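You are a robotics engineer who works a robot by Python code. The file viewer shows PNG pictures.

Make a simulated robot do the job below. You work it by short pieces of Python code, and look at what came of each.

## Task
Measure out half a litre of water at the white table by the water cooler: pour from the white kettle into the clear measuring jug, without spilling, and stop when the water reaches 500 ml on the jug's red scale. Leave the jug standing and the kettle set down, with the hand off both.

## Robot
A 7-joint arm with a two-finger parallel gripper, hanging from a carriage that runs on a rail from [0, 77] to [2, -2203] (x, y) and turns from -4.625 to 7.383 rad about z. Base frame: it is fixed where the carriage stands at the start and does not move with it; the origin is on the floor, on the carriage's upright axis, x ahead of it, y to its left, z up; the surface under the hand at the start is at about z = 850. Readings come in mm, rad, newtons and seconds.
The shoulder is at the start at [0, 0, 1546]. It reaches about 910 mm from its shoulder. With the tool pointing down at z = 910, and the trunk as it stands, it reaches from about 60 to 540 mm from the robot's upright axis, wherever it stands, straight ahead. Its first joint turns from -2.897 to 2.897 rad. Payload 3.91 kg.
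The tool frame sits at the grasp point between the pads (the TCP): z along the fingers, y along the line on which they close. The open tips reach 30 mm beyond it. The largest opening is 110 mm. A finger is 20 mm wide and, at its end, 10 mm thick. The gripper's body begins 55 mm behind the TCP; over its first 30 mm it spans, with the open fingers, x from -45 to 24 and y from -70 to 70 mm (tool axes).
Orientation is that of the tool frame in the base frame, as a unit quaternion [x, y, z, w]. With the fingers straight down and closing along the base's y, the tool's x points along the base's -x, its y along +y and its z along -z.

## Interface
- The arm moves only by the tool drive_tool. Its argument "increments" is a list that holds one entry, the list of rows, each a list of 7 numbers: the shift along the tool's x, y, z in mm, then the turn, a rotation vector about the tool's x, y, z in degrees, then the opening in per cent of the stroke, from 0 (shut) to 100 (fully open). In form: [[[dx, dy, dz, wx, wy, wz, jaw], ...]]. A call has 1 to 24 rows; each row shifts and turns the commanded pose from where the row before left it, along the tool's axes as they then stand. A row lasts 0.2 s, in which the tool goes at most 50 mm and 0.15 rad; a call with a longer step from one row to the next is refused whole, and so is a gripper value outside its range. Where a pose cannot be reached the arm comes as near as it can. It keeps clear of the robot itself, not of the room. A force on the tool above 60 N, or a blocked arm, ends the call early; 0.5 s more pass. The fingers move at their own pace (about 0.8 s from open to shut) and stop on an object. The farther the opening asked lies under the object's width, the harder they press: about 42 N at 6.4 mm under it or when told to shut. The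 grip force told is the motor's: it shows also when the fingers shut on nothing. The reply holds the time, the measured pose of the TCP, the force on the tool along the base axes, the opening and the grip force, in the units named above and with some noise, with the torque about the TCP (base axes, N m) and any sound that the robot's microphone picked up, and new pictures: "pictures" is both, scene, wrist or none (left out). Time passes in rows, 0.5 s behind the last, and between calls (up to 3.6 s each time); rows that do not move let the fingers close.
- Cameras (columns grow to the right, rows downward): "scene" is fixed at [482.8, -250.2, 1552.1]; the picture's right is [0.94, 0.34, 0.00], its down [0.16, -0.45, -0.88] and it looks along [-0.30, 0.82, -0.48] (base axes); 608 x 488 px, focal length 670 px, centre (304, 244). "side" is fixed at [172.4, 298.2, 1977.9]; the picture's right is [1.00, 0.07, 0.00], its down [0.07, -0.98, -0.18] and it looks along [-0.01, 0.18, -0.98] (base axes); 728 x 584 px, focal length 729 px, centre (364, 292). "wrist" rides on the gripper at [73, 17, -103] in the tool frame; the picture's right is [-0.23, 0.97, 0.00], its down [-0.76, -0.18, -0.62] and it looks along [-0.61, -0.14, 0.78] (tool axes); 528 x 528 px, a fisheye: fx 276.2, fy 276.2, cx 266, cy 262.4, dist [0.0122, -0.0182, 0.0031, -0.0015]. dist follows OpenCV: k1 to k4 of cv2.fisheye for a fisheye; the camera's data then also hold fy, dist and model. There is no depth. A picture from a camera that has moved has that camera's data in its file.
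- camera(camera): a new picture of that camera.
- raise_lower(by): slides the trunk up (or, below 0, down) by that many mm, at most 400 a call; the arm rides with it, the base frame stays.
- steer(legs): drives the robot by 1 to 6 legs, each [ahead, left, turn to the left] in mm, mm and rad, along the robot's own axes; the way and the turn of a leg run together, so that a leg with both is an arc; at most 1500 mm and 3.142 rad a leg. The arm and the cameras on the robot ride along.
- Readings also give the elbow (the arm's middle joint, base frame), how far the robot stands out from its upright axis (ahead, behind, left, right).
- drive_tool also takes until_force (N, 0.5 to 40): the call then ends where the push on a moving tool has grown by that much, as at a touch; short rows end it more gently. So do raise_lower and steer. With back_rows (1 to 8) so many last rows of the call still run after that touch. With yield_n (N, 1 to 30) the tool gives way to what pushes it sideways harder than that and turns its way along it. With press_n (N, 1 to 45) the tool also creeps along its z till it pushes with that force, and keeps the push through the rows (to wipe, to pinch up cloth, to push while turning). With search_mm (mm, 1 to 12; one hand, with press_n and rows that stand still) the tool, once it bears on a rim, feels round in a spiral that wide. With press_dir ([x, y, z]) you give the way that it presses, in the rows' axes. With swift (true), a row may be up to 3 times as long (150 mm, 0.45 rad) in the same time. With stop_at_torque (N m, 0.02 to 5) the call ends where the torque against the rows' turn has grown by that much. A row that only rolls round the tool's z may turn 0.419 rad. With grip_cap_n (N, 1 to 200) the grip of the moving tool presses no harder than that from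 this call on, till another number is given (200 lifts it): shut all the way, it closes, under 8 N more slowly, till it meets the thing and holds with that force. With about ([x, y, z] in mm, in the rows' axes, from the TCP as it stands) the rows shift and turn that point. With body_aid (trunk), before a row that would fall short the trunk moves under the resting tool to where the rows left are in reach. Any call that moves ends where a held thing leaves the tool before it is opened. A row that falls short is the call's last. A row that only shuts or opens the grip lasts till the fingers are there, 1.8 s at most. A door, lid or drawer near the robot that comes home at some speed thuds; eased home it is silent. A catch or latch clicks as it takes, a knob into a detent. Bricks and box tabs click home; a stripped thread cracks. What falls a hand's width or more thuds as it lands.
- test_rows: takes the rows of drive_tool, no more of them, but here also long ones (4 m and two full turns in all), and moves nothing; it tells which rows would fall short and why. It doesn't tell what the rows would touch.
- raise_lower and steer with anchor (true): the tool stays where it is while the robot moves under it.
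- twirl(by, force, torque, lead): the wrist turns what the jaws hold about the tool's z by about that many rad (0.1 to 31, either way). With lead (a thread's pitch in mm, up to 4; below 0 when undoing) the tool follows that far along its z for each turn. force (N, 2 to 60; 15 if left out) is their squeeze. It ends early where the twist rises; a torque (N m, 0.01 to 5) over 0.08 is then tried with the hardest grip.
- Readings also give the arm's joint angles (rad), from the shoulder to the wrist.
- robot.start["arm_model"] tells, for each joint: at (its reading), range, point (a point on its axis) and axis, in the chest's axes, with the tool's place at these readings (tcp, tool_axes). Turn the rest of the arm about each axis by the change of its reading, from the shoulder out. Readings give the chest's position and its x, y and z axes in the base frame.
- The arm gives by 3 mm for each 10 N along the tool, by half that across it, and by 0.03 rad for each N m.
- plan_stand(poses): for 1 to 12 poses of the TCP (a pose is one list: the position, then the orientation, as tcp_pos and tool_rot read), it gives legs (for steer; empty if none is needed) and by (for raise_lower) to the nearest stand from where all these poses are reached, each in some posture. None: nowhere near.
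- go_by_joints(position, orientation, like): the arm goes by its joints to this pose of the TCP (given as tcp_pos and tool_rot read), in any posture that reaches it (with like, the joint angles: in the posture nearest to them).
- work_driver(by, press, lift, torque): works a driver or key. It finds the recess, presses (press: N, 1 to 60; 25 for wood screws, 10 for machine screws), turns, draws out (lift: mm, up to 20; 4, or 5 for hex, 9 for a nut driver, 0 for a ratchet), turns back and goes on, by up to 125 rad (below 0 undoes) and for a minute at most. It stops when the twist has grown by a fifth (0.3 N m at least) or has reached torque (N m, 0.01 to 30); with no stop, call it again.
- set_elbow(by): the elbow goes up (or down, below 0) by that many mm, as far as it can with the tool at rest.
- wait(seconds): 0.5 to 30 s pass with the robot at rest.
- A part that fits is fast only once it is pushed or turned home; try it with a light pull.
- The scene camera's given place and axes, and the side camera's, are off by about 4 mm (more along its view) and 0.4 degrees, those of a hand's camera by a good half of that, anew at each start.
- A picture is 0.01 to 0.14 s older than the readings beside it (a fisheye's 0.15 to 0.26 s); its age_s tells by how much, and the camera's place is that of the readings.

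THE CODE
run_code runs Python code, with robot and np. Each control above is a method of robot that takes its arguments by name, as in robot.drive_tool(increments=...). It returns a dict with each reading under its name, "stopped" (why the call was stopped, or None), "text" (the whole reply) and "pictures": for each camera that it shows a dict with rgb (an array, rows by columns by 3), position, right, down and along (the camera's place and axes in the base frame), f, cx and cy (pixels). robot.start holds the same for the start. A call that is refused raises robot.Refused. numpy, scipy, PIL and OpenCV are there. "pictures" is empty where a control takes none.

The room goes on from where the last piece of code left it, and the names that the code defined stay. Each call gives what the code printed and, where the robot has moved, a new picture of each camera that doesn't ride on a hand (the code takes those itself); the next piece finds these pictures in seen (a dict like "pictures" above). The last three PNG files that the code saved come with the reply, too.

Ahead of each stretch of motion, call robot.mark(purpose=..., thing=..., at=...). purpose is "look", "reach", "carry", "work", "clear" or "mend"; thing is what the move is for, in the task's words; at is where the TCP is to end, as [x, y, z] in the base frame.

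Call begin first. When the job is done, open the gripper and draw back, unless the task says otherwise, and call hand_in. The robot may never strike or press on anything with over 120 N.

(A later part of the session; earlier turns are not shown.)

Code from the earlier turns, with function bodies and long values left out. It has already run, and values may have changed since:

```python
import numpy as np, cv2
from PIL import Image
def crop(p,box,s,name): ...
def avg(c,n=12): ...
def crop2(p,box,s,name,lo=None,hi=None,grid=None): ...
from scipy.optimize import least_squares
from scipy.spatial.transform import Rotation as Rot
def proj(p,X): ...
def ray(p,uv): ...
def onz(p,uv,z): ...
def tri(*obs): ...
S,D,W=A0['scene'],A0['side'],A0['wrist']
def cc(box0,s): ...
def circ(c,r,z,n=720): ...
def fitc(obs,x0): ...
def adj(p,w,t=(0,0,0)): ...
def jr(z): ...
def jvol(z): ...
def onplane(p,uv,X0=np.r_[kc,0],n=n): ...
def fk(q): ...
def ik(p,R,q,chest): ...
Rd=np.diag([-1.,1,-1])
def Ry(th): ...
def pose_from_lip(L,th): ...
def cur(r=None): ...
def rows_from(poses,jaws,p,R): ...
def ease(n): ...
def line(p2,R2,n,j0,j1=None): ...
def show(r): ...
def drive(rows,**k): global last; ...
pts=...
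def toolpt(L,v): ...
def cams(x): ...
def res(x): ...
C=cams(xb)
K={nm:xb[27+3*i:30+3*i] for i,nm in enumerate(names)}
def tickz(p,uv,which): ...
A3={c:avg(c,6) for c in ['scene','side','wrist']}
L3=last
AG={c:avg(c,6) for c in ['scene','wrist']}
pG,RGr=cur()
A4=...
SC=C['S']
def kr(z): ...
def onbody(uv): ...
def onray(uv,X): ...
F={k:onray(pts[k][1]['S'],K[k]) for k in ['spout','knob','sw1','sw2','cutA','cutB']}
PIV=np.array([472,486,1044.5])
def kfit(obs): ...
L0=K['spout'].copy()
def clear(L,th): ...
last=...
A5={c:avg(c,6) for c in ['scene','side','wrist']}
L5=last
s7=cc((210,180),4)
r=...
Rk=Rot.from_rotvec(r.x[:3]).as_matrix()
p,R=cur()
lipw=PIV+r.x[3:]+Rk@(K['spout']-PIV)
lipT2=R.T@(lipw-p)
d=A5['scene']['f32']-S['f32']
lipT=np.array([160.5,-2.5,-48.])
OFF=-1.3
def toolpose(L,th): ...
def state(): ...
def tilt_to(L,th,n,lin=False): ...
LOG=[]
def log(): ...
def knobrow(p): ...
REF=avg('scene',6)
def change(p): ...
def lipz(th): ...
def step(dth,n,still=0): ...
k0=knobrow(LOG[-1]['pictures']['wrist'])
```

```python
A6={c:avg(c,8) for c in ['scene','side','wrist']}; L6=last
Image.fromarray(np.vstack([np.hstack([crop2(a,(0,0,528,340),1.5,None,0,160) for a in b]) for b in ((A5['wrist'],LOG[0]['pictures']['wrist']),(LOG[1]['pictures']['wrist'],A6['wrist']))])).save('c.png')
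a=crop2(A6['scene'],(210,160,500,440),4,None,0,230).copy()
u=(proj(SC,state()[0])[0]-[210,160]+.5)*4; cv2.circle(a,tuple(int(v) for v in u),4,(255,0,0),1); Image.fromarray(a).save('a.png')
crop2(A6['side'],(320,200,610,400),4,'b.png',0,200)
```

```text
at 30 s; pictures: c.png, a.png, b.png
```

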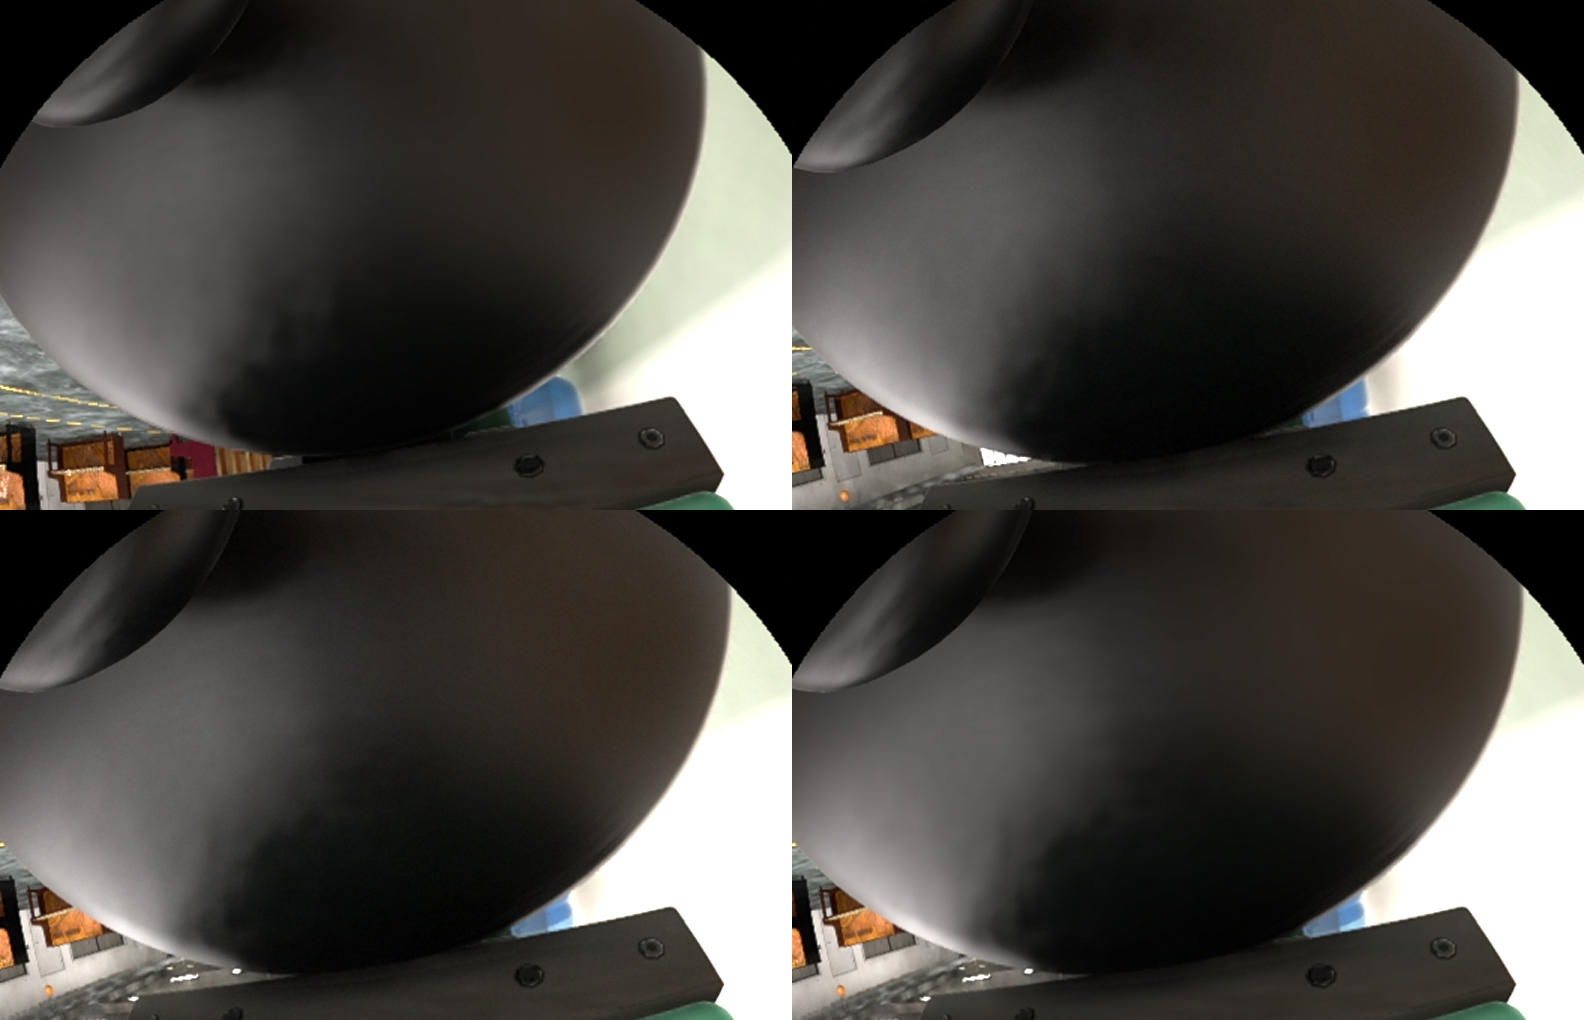

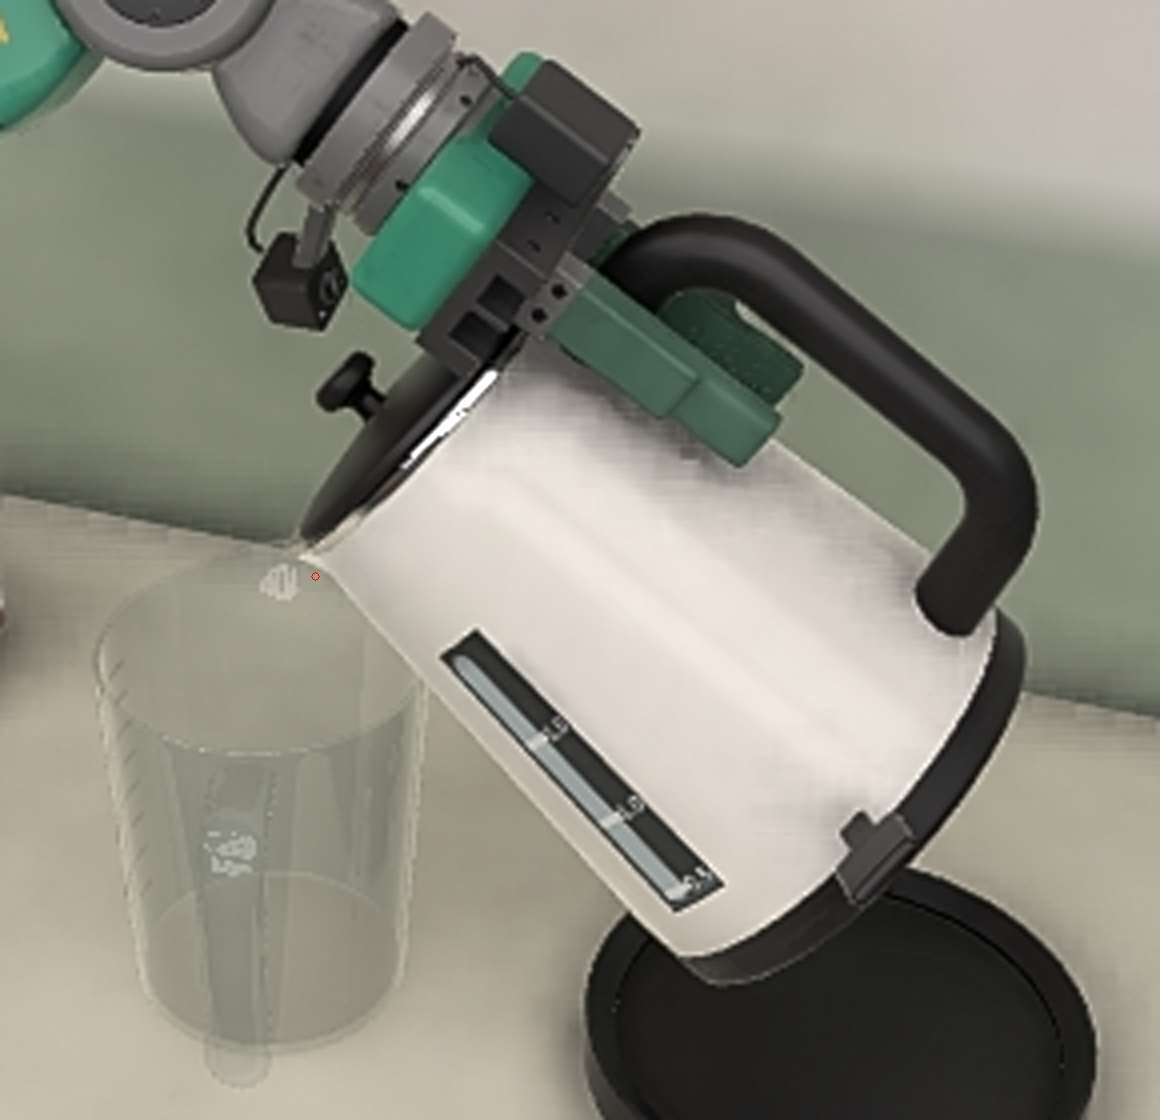

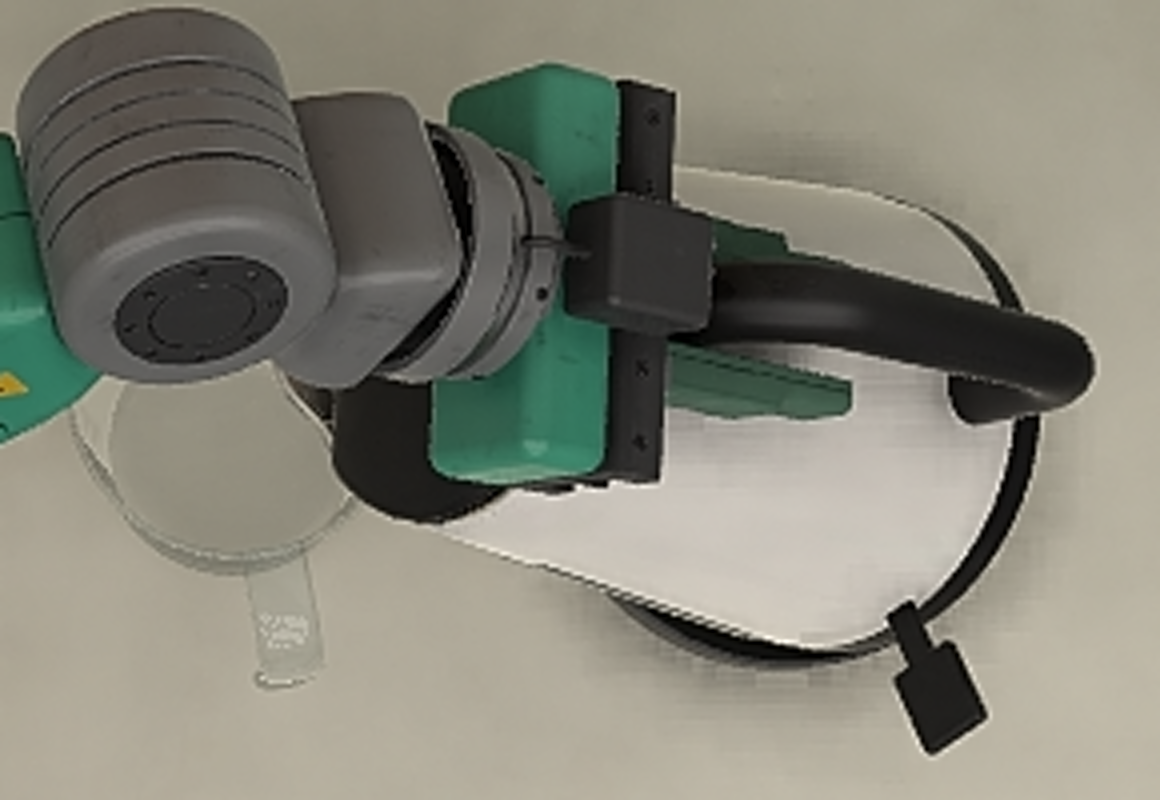

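```python
s8=cc((210,160),4); d8=cc((320,200),4)
DC=C['D']
def kfit2(obs,obsD):
    FD={k:DC['position']+ray(DC,pts[k][1]['D'])*((K[k]-DC['position'])@ray(DC,pts[k][1]['D'])) for k in obsD}
    def f(x):
        R=Rot.from_rotvec(x[:3]).as_matrix()
        return np.r_[np.concatenate([proj(SC,PIV+x[3:]+R@(F[k]-PIV))[0]-u for k,u in obs.items()]+[proj(DC,PIV+x[3:]+R@(FD[k]-PIV))[0]-u for k,u in obsD.items()])/.5,(PIV+x[3:]-toolpt(last,RGr.T@(PIV-pG)))/2]
    return least_squares(f,np.zeros(6))
r=kfit2({'spout':s8(297,549),'knob':s8(346,382),'sw1':s8(861,903),'sw2':s8(912,846),'g0':s8(439,656),'g1':s8(477,628),'g2':s8(675,914),'g3':s8(727,885)},{'sw1':d8(931,755),'sw2':d8(988,716)})
print(np.degrees(r.x[:3]).round(1),r.x[3:].round(1),r.fun.round(1))
Rk=Rot.from_rotvec(r.x[:3]).as_matrix(); p,R=cur()
lipw=PIV+r.x[3:]+Rk@(K['spout']-PIV); lipT2=R.T@(lipw-p); print(lipw,lipT2,state(),clear(lipw,-np.degrees(r.x[1])))
def lidcol(p):
    a=(p['f32'] if 'f32' in p else p['rgb'].astype(np.float32)).mean(2)[88:93,430:510].mean(0); d=np.diff(a); i=d[1:-1].argmax()+1
    return round(float(430+i+.5*(d[i-1]-d[i+1])/(d[i-1]-2*d[i]+d[i+1])),1)
print([lidcol(a['wrist']) for a in (A4,AG,A5,LOG[0]['pictures'],LOG[1]['pictures'],A6)])
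```

```text
[19.3  5.  -7.2] [-14.5  -0.7   5.6] [162.5 -45.5 236.6  41.2  -8.4 114.6   0.6 140.9 132.7  41.7 142.4  72.3
  -2.7   6.1   3.8  40.6 -60.4 -91.6 -58.1 -83.4  77.6   8.2 -53.2]
[ 299.53210535  498.21176867 1079.80887045] [66.09790399 29.22424346  7.91101355] (array([ 201.4,  465.6, 1031.3]), np.float64(55.67)) (np.float64(62.3), np.float64(-1.1), np.float64(24.9))
[446.9, 465.6, 467.8, 480.8, 483.7, 483.7]
at 30 s; pictures: none, as the robot has not moved
```

```python
def kfit2(obs,obsD):
    FD={k:DC['position']+ray(DC,pts[k][1]['D'])*((K[k]-DC['position'])@ray(DC,pts[k][1]['D'])) for k in obsD}
    pv=toolpt(last,RGr.T@(PIV-pG))
    def f(x):
        R=Rot.from_rotvec(x[:3]).as_matrix()
        return np.r_[np.concatenate([proj(SC,PIV+x[3:]+R@(F[k]-PIV))[0]-u for k,u in obs.items()]+[proj(DC,PIV+x[3:]+R@(FD[k]-PIV))[0]-u for k,u in obsD.items()])/.5,(PIV+x[3:]-pv)/2]
    return least_squares(f,np.r_[Rot.from_matrix(cur()[1]@RGr.T).as_rotvec(),pv-PIV],x_scale=[.01]*3+[1]*3)
r=kfit2({'spout':s8(297,549),'knob':s8(346,382),'sw1':s8(861,903),'sw2':s8(912,846),'g0':s8(439,656),'g1':s8(477,628),'g2':s8(675,914),'g3':s8(727,885)},{'sw1':d8(931,755),'sw2':d8(988,716)})
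print(np.degrees(r.x[:3]).round(1),r.x[3:].round(1),r.fun.round(1))
Rk=Rot.from_rotvec(r.x[:3]).as_matrix(); p,R=cur()
lipw=PIV+r.x[3:]+Rk@(K['spout']-PIV); lipT2=R.T@(lipw-p); print(lipw,lipT2,state(),clear(lipw,-np.degrees(r.x[1])))
```

```text
[  0.2 -51.    0.8] [-167.5  -15.9  110.8] [-1.3  0.  -0.6 -2.  -2.7 -0.6  2.  -0.4  1.1  1.2  0.5  0.6  1.5  0.8
  0.5 -0.1 -1.1  0.8 -0.4 -0.3  1.1  0.6 -0.6]
[ 192.87150201  468.44647439 1038.89521683] [158.76712694   0.33613301 -59.27735073] (array([ 201.4,  465.6, 1031.3]), np.float64(55.67)) (np.float64(16.5), np.float64(44.5), np.float64(70.5))
at 30 s; pictures: none, as the robot has not moved
```

```python
def setoff(pw):
    global OFF,lipT
    OFF=-(lidcol(pw)-465.3)/3.15
    a=np.radians(OFF); v=np.array([160.8,-12.5]); lipT=np.array([v[0]*np.cos(a)-v[1]*np.sin(a),-0.5,-31.5+v[0]*np.sin(a)+v[1]*np.cos(a)])
setoff(A6['wrist']); print(OFF,lipT,state())
def log():
    LOG.append(last); setoff(last['pictures']['wrist']); print(last['time_s'],state(),'off',round(OFF,2),last['wrist_force'],last.get('mean force'),last['torque'],last['stopped'],[l for l in last['text'].split('\n') if 'sound' in l or 'heard' in l],'chg',change(last['pictures']['scene']))
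for th in (55,57.5,60,62,64):
    o=OFF; tilt_to([202,466.5,lipz(th)+1],th,6 if th==55 else 4,True); log()
    if change(last['pictures']['scene'])>6 or last['stopped'] or OFF<o-2.5 or OFF<-11 or last['wrist_force'][2]>-12.3: break
print(last['elbow'],last['joint angles'])
Image.fromarray(np.hstack([crop2(l['pictures']['scene'],(215,210,365,450),5,None,40,220) for l in LOG[-2:]])).save('a.png')
crop2(last['pictures']['wrist'],(0,0,528,400),1.5,'c.png',0,200)
```

```text
-5.841269841269834 [158.69291082  -0.5        -60.30017456] (array([ 192.1,  467.6, 1039.5]), np.float64(51.13))
31.8 (array([ 199.1,  466. , 1032.9]), np.float64(53.69)) off -7.49 [0.1, 0.1, -13.8] None [0.01, 0.3, 0.0] None [] chg 1.7
33.0 (array([ 197.5,  465.8, 1032.8]), np.float64(55.57)) off -9.43 [-0.1, -0.3, -13.7] None [-0.03, 0.36, -0.01] None [] chg 2.0
34.3 (array([ 194.7,  468.5, 1032.7]), np.float64(56.56)) off -12.76 [-0.9, 0.0, -14.2] None [-0.05, 0.37, -0.03] None [] chg 2.1
[-126.1, 261.8, 1116.1] [-2.323, 0.66, 1.438, 1.96, -1.429, -0.953, 0.709]
at 34 s; pictures: scene, side, a.png, c.png
```

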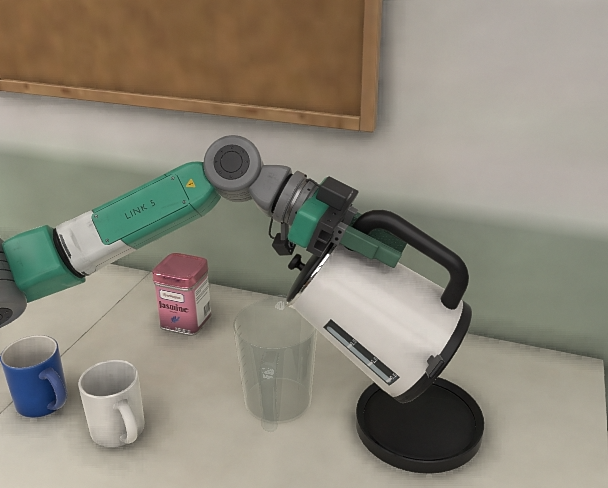

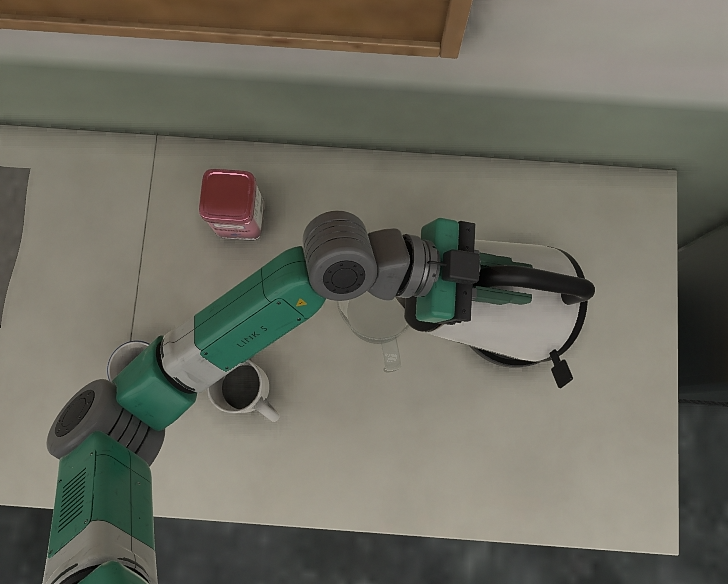

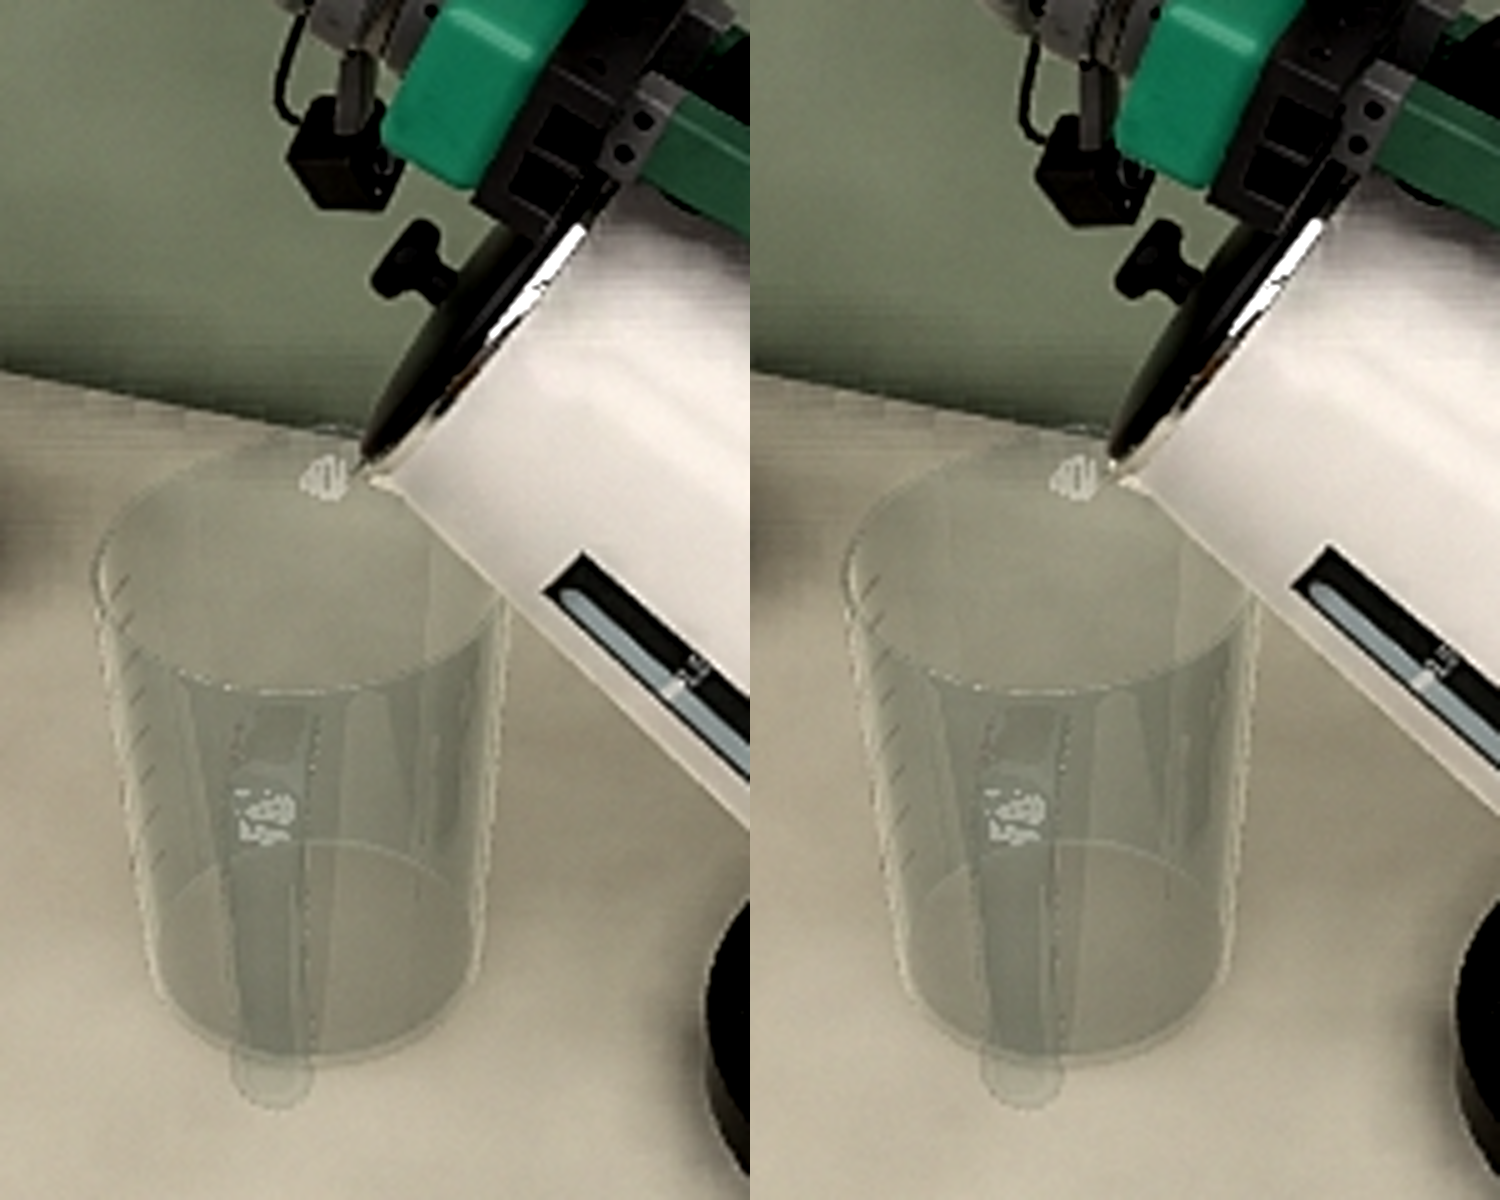

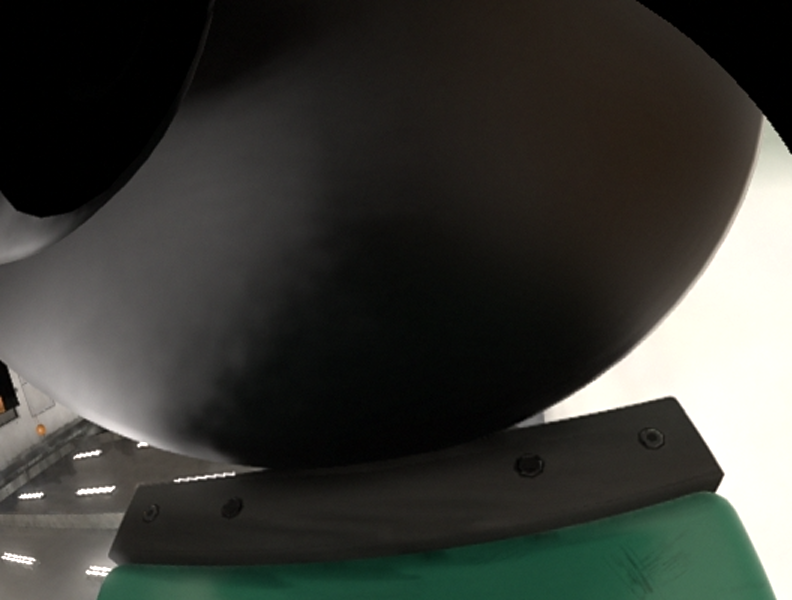

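```python
A7={c:avg(c,8) for c in ['scene','side','wrist']}; L7=last; print(lidcol(A7['wrist']),lidcol(last['pictures']['wrist']))
a=crop2(A7['scene'],(210,160,500,440),4,None,0,230).copy()
u=(proj(SC,state()[0])[0]-[210,160]+.5)*4; cv2.circle(a,tuple(int(v) for v in u),4,(255,0,0),1); Image.fromarray(a).save('a.png')
crop2(A7['side'],(320,200,610,400),4,'b.png',0,200)
cr,cd,ca=np.array([-0.2261,0.9741,0]),np.array([-0.7623,-0.1758,-0.6229]),np.array([-0.6065,-0.1422,0.7824])
import itertools
def cambox(h=11,a0=3,a1=25): return np.array([np.array([73,17,-103])+i*h*cr+j*h*cd-k*ca for i,j,k in itertools.product((-1,1),(-1,1),(a0,a1))])
def drawbox(A,L,B):
    u=proj(SC,[toolpt(L,b) for b in B]); c=u.mean(0).astype(int); box=(c[0]-30,c[1]-25,c[0]+30,c[1]+40)
    a=crop2(A['scene'],box,8,None,0,160).copy(); v=((u-box[:2]+.5)*8).astype(int)
    for i in range(8):
        for b in(1,2,4):
            if not i&b: cv2.line(a,tuple(map(int,v[i])),tuple(map(int,v[i|b])),(255,0,0),1)
    return a
Image.fromarray(np.hstack([drawbox(A,L,cambox()) for A,L in((A3,L3),(A5,L5),(A7,L7))])).save('c.png')
```

```text
505.5 505.5
at 34 s; pictures: a.png, b.png, c.png
```

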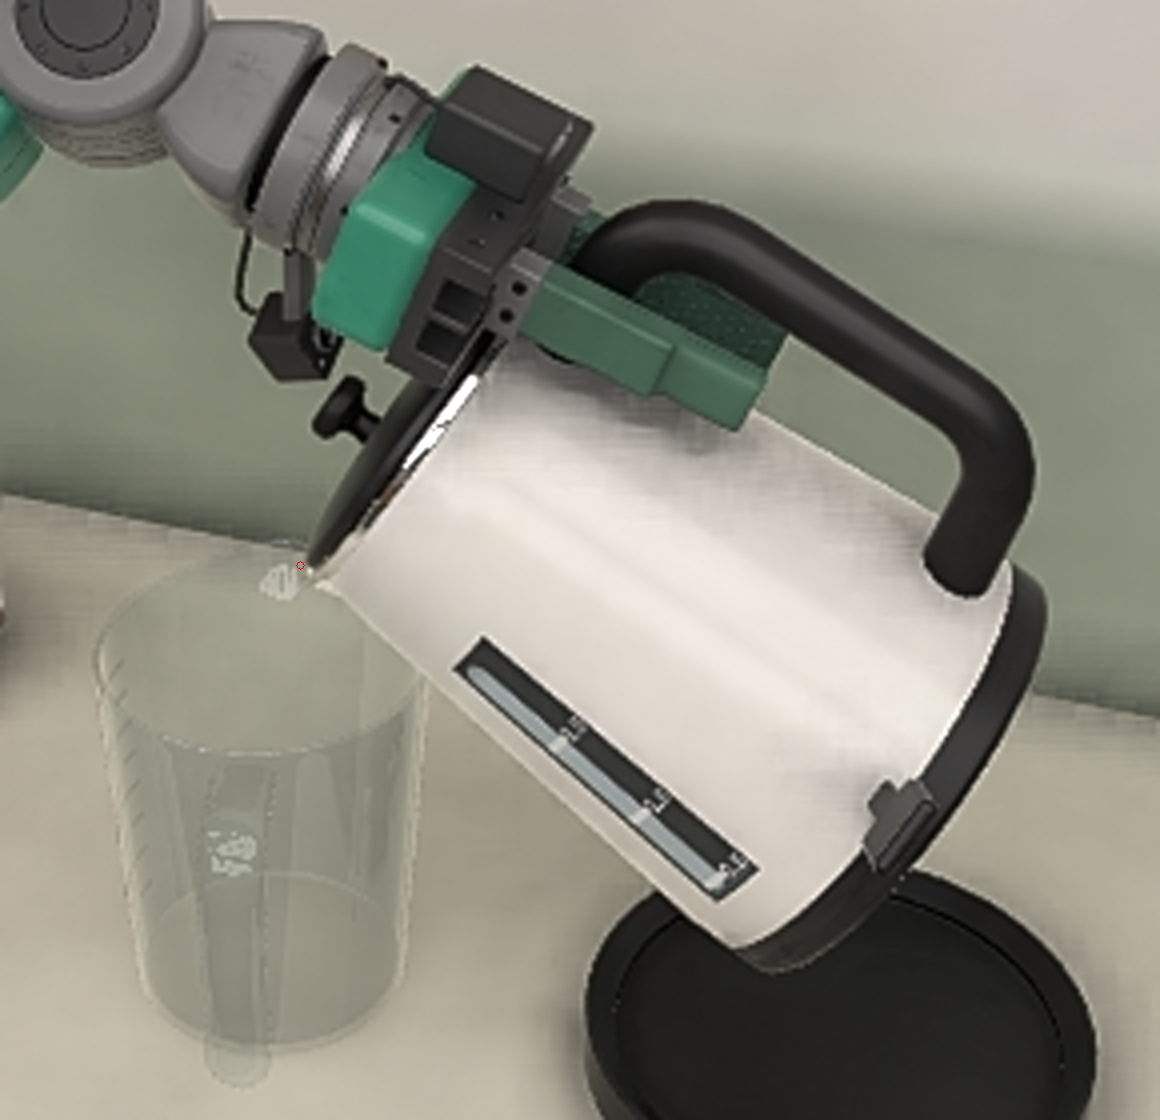

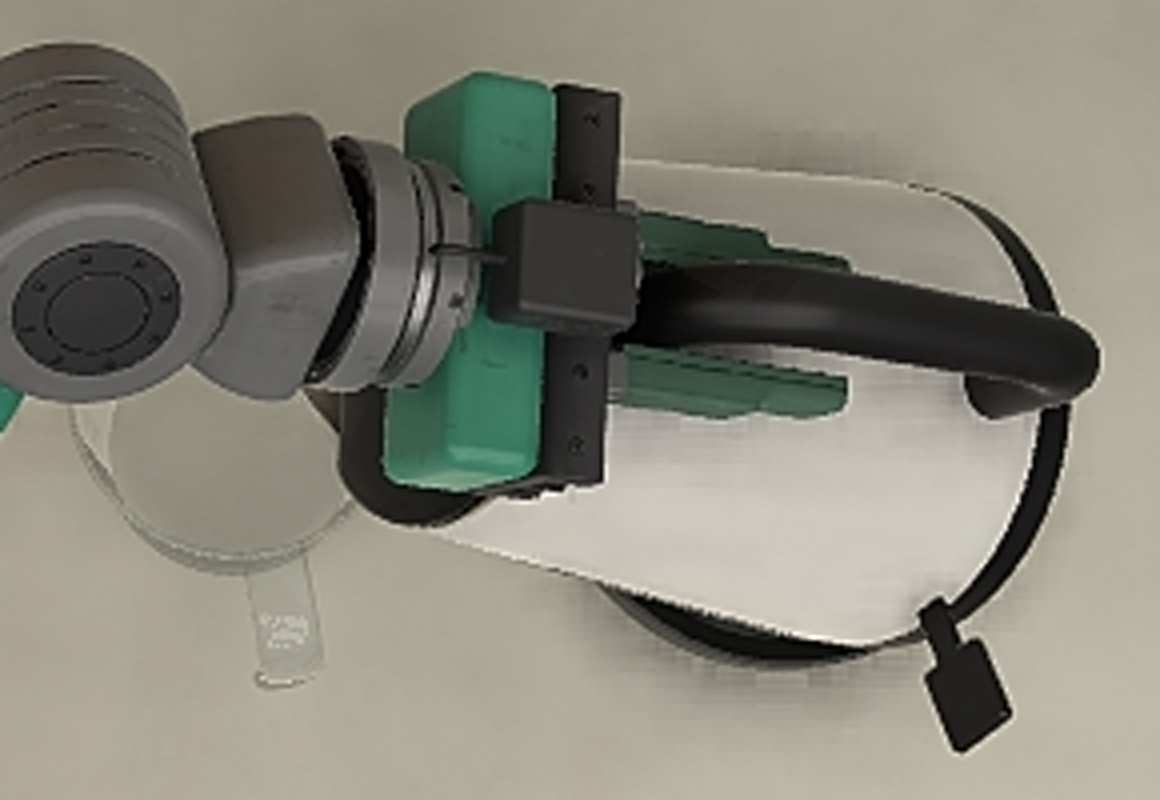

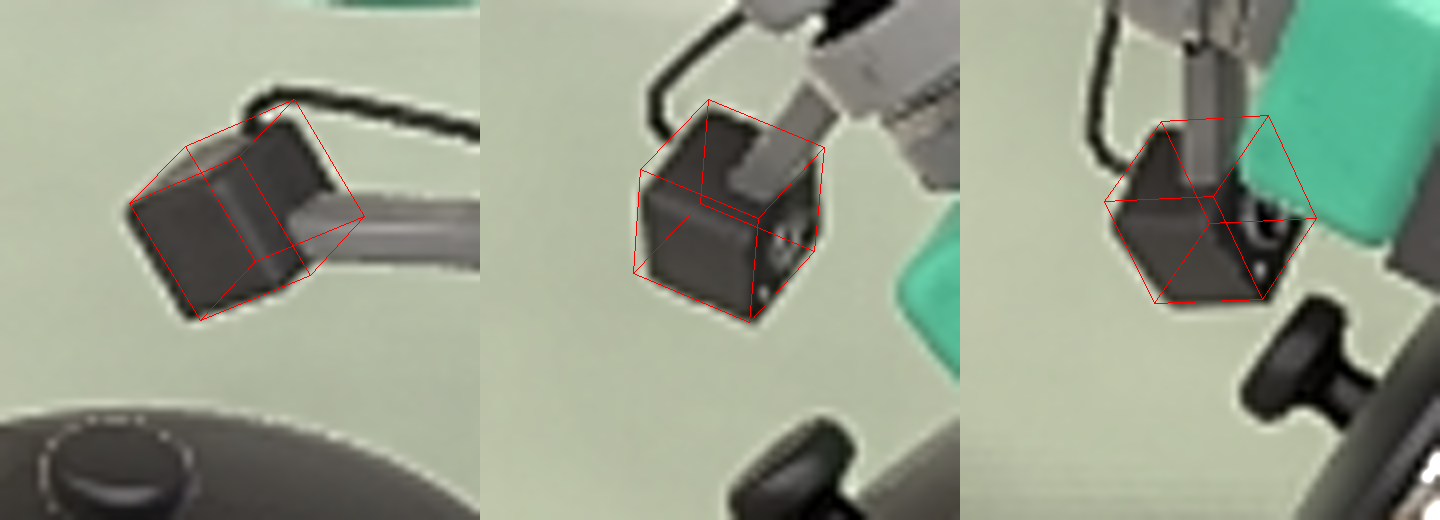

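```python
r=kfit2({'spout':s8(305,578),'knob':s8(339,406),'sw1':s8(889,868),'sw2':s8(936,808),'g0':s8(452,668),'g1':s8(485,636),'g2':s8(716,903),'g3':s8(763,869)},{'sw1':d8(962,754),'sw2':d8(1013,716)})
print(np.degrees(r.x[:3]).round(1),r.x[3:].round(1),r.fun.round(1))
Rk=Rot.from_rotvec(r.x[:3]).as_matrix(); p,R=cur()
kw=lambda X: PIV+r.x[3:]+Rk@(np.array(X)-PIV); kt=lambda X:(R.T@(kw(X)-p)).round(1)
print('lip',kw(K['spout']),kt(K['spout']),'knob',kt(K['knob']),'hinge',kt([452.3,486,1064.6]),'lid edge',kt([449,486,1067]),'piv',kt(PIV),'vbar',kt([514,486,1000]),kt([516,486,980]))
print(np.degrees(Rot.from_matrix(R.T@Rk@Rd).as_rotvec()).round(1),clear(kw(K['spout']),-np.degrees(r.x[1])))
print(cambox().round(1))
```

```text
[  1.1 -57.3   1.4] [-175.2  -18.8  113.4] [ 0.9  0.5 -2.1 -2.2 -2.8  0.7  1.1 -0.9  0.9  0.8  0.1 -0.1  1.1  1.4
 -0.3 -0.2 -0.4  0.8  1.3 -1.6  1.7 -0.5 -0.9]
lip [ 198.56389447  464.99306278 1029.98246457] [155.3  -4.  -74.6] knob [ 82.8  -3.5 -89.5] hinge [ 16.   -2.4 -51.6] lid edge [ 18.7  -2.6 -54.7] piv [  0.9  -1.6 -27.9] vbar [-30.9   0.4  24.4] [-28.7   1.   44.3]
[-1.8 12.  -0.6] (np.float64(20.5), np.float64(52.8), np.float64(78.8))
[[  85.7    8.6  -98.5]
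 [  99.    11.8 -115.7]
 [  68.9    4.8 -112.2]
 [  82.3    7.9 -129.4]
 [  80.7   30.1  -98.5]
 [  94.1   33.2 -115.7]
 [  63.9   26.2 -112.2]
 [  77.3   29.3 -129.4]]
at 34 s; pictures: none, as the robot has not moved
```

```python
GQ=np.array([F['g0'],F['g1'],F['g3'],F['g2']])
def mom(cn):
    m=cv2.moments(cn); return np.array([m['m10']/m['m00'],m['m01']/m['m00'],np.degrees(.5*np.arctan2(2*m['mu11'],m['mu20']-m['mu02']))]),m['m00']
def gmodel(v): return proj(SC,np.array([v[0],466.5,v[1]])+(GQ-L0)@Ry(v[2]).T).astype(np.float32)
def gauge(ps,guess):
    g=gmodel(guess); c=g.mean(0); x0,y0=int(c[0]-65),int(c[1]-60)
    a=cv2.resize(ps['rgb'][y0:y0+120,x0:x0+130,0],None,fx=4,fy=4,interpolation=cv2.INTER_CUBIC)
    cn,_=cv2.findContours((a<115).astype(np.uint8),cv2.RETR_LIST,cv2.CHAIN_APPROX_NONE)
    best=None; Am=mom(g)[1]
    for k in cn:
        if len(k)<200: continue
        h=((cv2.convexHull(k)[:,0]+.5)/4-.5+[x0,y0]).astype(np.float32); m,A=mom(h)
        sc=np.linalg.norm(m[:2]-c)+100*abs(A/Am-1)
        if best is None or sc<best[0]: best=(sc,m)
    if best is None or best[0]>45: return None
    return least_squares(lambda v:mom(gmodel(v))[0]-best[1],guess,diff_step=1e-3).x
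print(gauge(A5['scene'],[189,1050,40]),gauge(A6['scene'],[193,1039,51]),gauge(A7['scene'],[198,1030,57]),[gauge(l['pictures']['scene'],[198,1030,55]) for l in LOG])
OFF=-12; lipT=np.array([155.3,-3,-74.6])
def tp(L,th,phi):
    a=np.radians(-phi); v=np.array([139,10.]); lt=np.array([21+v[0]*np.cos(a)-v[1]*np.sin(a),-3,-55+v[0]*np.sin(a)+v[1]*np.cos(a)])
    Rt=Ry(th+phi)@Rd; return np.array(L)-Rt@lt,Rt
pp=[tp([202,466.5,lipz(t)],t,f) for t,f in[(58,18),(60,26),(66,27),(72,27),(78,27),(84,27)]]
print(robot.test_rows(increments=[rows_from(pp,[0]*6,*cur())])['text'])
q=np.array(last['joint angles']); chest=np.array(last['chest position'])
for p_,R_ in pp:
    q,e=ik(p_,R_,q,chest); print(p_.round(),q.round(2),round(e,3),(fk(q)[2][[3,5]]+chest).round().tolist())
```

```text
[ 189.75047799 1052.02921435   40.54065427] [ 193.37225173 1041.456381     51.47014828] [ 200.11329383 1028.51233382   58.83016854] [array([ 197.01765435, 1043.2353756 ,   49.32596347]), array([ 193.39280314, 1041.52788687,   51.45898376]), array([ 199.82884058, 1031.71322557,   54.60830882]), array([ 200.0739252 , 1028.9510512 ,   57.13926139]), array([ 200.11201387, 1028.51422764,   58.82966444])]
every row is in reach
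[ 326.  470. 1158.] [-2.34  0.59  1.42  1.94 -1.51 -0.92  0.82] 0.0 [[-116.0, 245.0, 1105.0], [127.0, 470.0, 1208.0]]
[ 319.  470. 1168.] [-2.39  0.47  1.39  1.91 -1.66 -0.92  1.01] 0.0 [[-98.0, 215.0, 1083.0], [115.0, 470.0, 1183.0]]
[ 303.  470. 1176.] [-2.45  0.39  1.36  1.9  -1.77 -0.97  1.14] 0.0 [[-86.0, 192.0, 1070.0], [99.0, 470.0, 1166.0]]
[ 286.  470. 1183.] [-2.49  0.32  1.34  1.88 -1.87 -1.02  1.24] 0.0 [[-74.0, 174.0, 1061.0], [84.0, 470.0, 1151.0]]
[ 269.  470. 1189.] [-2.53  0.26  1.31  1.86 -1.96 -1.08  1.32] 0.0 [[-62.0, 160.0, 1055.0], [71.0, 470.0, 1136.0]]
[ 250.  470. 1195.] [-2.57  0.21  1.29  1.83 -2.05 -1.14  1.38] 0.0 [[-50.0, 148.0, 1050.0], [59.0, 470.0, 1121.0]]
at 34 s; pictures: scene, side
```

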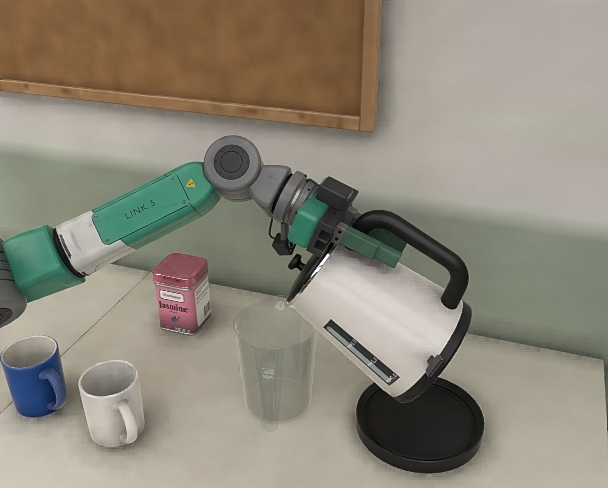

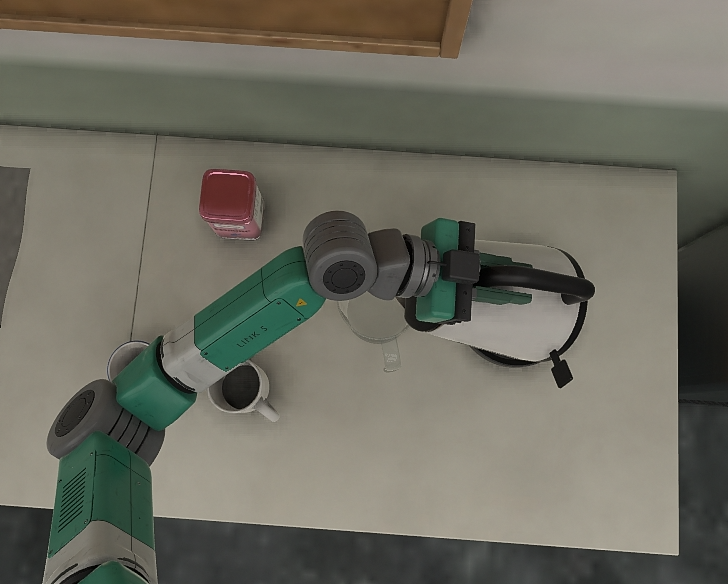

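```python
KV=np.array([200.1,1028.5,58.8])
def toolang(): z=cur()[1][:,2]; return np.degrees(np.arctan2(z[0],-z[2]))
def log():
    global KV,OFF,lipT
    LOG.append(last); L,th=state(); v=gauge(last['pictures']['scene'],[L[0],L[2],th]); ok=v is not None and abs(v[2]-th)<7
    if ok:
        KV=v; p,R=cur(); OFF=v[2]-toolang(); lipT=R.T@(np.array([v[0],466.5,v[1]])-p); lipT[1]=-3
    print(last['time_s'],'kettle',KV.round(1),ok,'tool',round(toolang(),1),'off',round(OFF,1),last['wrist_force'],last.get('mean force'),last['torque'],last['width'],last['stopped'],[l for l in last['text'].split('\n') if 'sound' in l or 'heard' in l],'chg',change(last['pictures']['scene']))
    return ok
log()
for i in range(4):
    o=OFF; th=KV[2]+3; tilt_to([204,466.5,lipz(th)+1],th,4,True); ok=log()
    if not ok or change(last['pictures']['scene'])>6 or last['stopped'] or OFF<o-4 or last['wrist_force'][2]>-12.3: break
print(last['elbow'],last['joint angles'],lipT)
Image.fromarray(np.hstack([crop2(l['pictures']['scene'],(215,210,365,450),5,None,40,220) for l in LOG[-2:]])).save('a.png')
crop2(last['pictures']['wrist'],(0,0,528,400),1.5,'c.png',0,200)
```

```text
34.3 kettle [ 200.1 1028.5   58.8] True tool 69.3 off -10.5 [-0.9, 0.0, -14.2] None [-0.05, 0.37, -0.03] 23.5 None [] chg 2.1
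35.6 kettle [ 200.1 1027.6   60.1] True tool 72.8 off -12.7 [-0.4, 0.0, -13.4] None [-0.05, 0.4, 0.02] 23.5 None [] chg 2.6
36.8 kettle [ 200.8 1025.    62. ] True tool 75.3 off -13.3 [-0.1, 0.2, -14.1] None [-0.07, 0.46, 0.02] 23.4 None [] chg 3.3
38.2 kettle [ 204.2 1025.3   64.5] True tool 78.4 off -13.9 [-0.8, 0.5, -13.9] None [-0.02, 0.52, -0.01] 23.4 None [] chg 3.4
39.6 kettle [ 203.5 1020.6   67.1] True tool 81.2 off -14.1 [-0.9, -0.6, -13.3] None [-0.06, 0.6, -0.01] 23.4 None [] chg 3.5
[-110.2, 218.6, 1090.8] [-2.426, 0.515, 1.421, 1.939, -1.607, -0.948, 0.949] [153.40655235  -3.         -82.1981429 ]
at 40 s; pictures: scene, side, a.png, c.png
```

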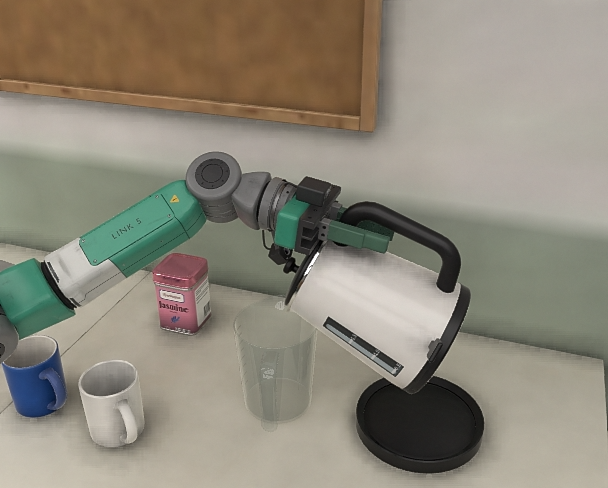

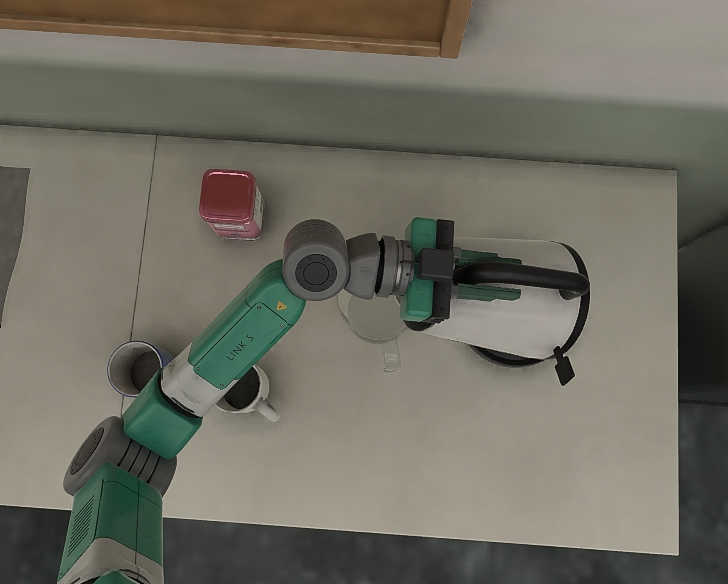

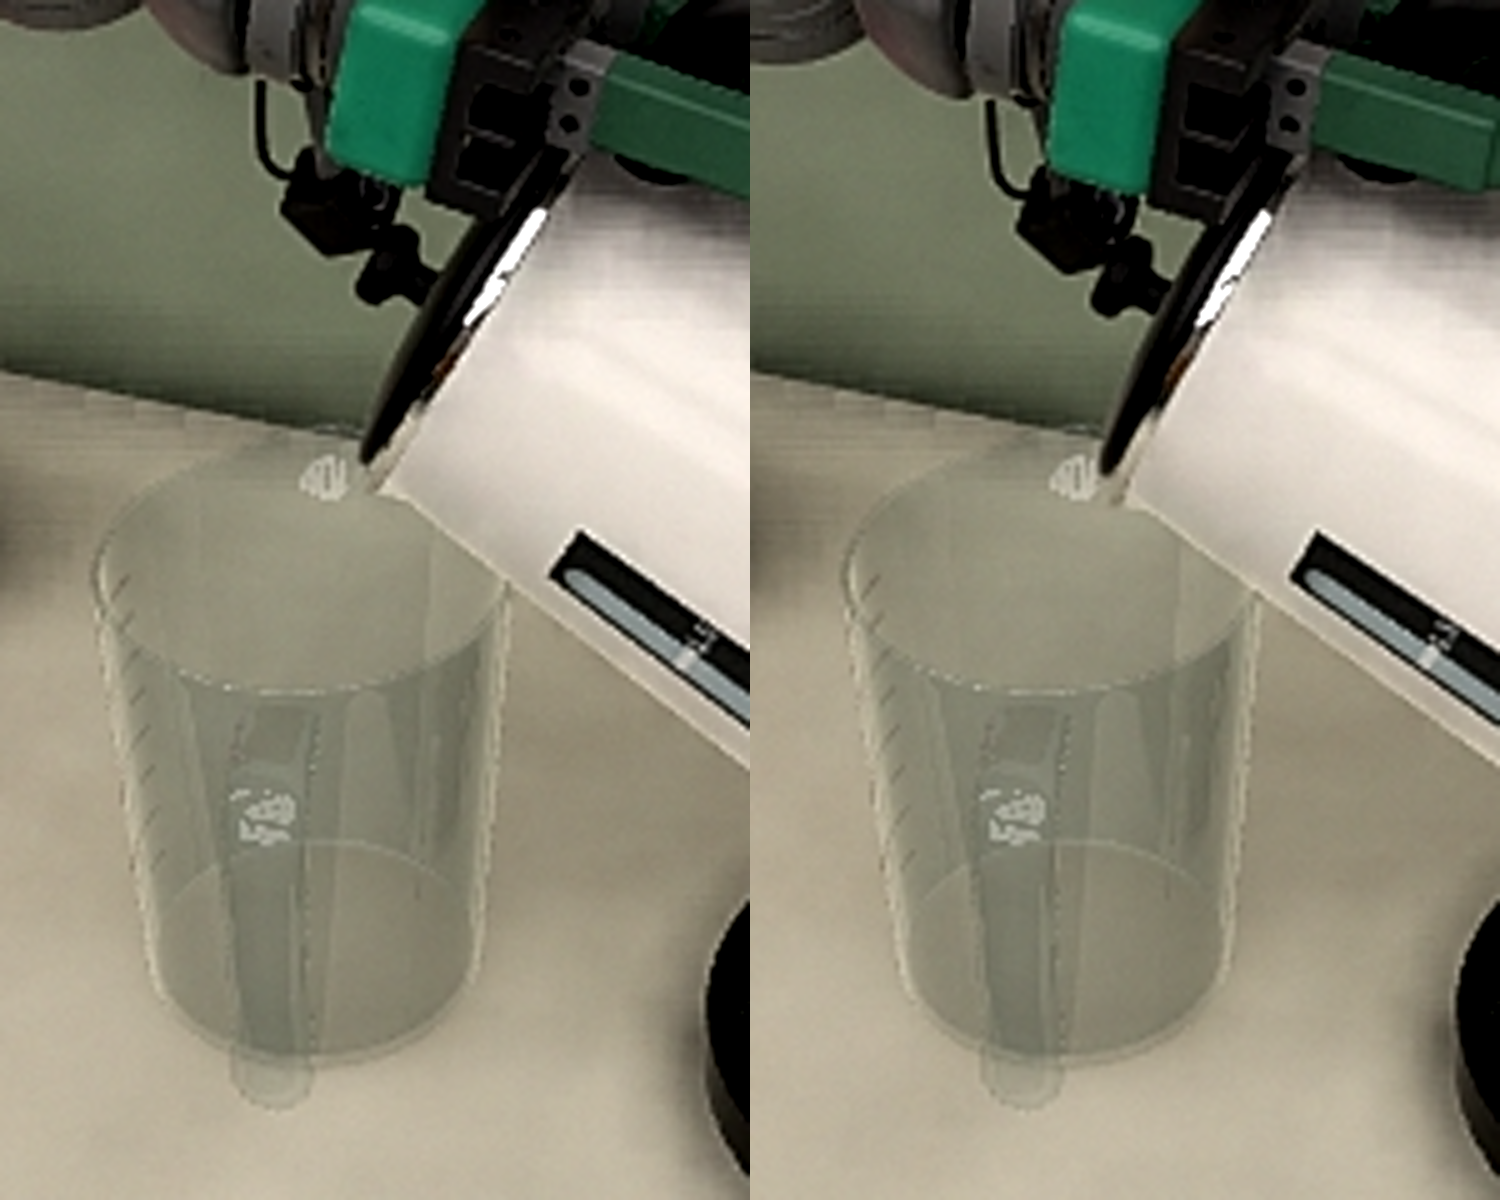

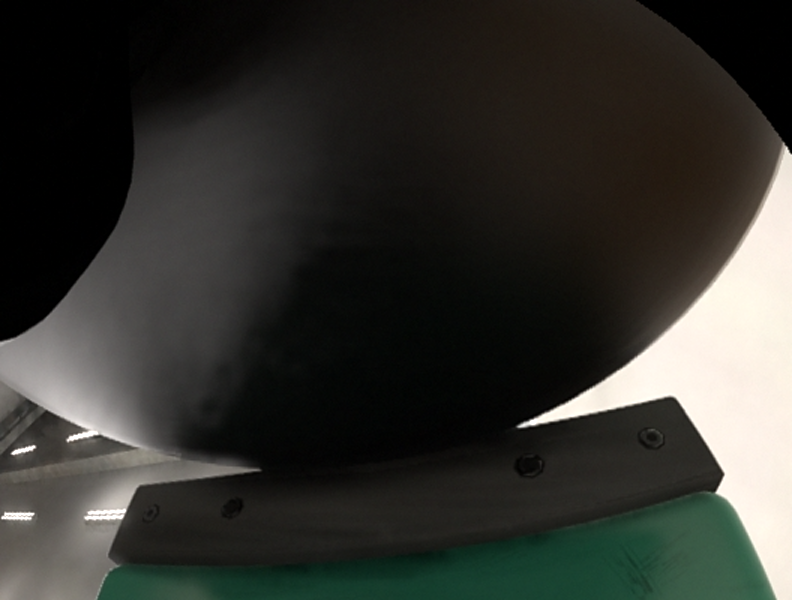

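```python
print(clear([175,466.5,1038],54))
REF=avg('scene',6)
def lipz(th): return float(np.interp(th,[67,75,85],[1021,1018,1015]))
def step(dth,n,still=0):
    L,th=state(); p,R=cur(); dz=lipz(th+dth)-lipz(th)
    row=[float(v) for v in R.T@np.array([0,0,dz/n])]+[0,-dth/n,0,0]
    drive([row]*n+[[0]*7]*still,about=[float(v) for v in lipT],pictures='both'); return log()
for i in range(5):
    o=OFF; ok=step(2,4)
    if not ok or change(last['pictures']['scene'])>4 or last['stopped'] or OFF<o-2.5 or last['wrist_force'][2]>-12.3: break
print(last['elbow'],last['joint angles'],lipT)
Image.fromarray(np.hstack([crop2(l['pictures']['scene'],(215,210,365,450),5,None,40,220) for l in LOG[-2:]])).save('a.png')
```

```text
(np.float64(7.5), np.float64(51.6), np.float64(77.6))
41.8 kettle [ 202.1 1020.9   68.7] True tool 83.2 off -14.5 [0.2, -0.6, -14.2] None [-0.05, 0.64, -0.02] 23.4 None [] chg 1.1
43.0 kettle [ 202.7 1019.3   70.6] True tool 85.2 off -14.6 [1.2, 0.0, -13.3] None [-0.03, 0.66, 0.02] 23.4 None [] chg 1.3
44.2 kettle [ 200.9 1018.3   72.3] True tool 87.2 off -14.9 [0.3, 0.8, -13.6] None [-0.02, 0.7, -0.01] 23.4 None [] chg 1.5
45.6 kettle [ 200.3 1017.6   73.9] True tool 89.4 off -15.5 [0.2, -1.0, -14.0] None [-0.03, 0.7, 0.02] 23.4 None [] chg 2.4
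46.9 kettle [ 200.1 1014.9   76. ] True tool 91.3 off -15.3 [0.1, -0.3, -14.0] None [-0.1, 0.79, 0.0] 23.4 None [] chg 4.5
[-101.7, 185.9, 1072.9] [-2.548, 0.408, 1.429, 1.922, -1.782, -0.998, 1.138] [154.03202894  -3.         -83.62856408]
at 47 s; pictures: scene, side, a.png
```

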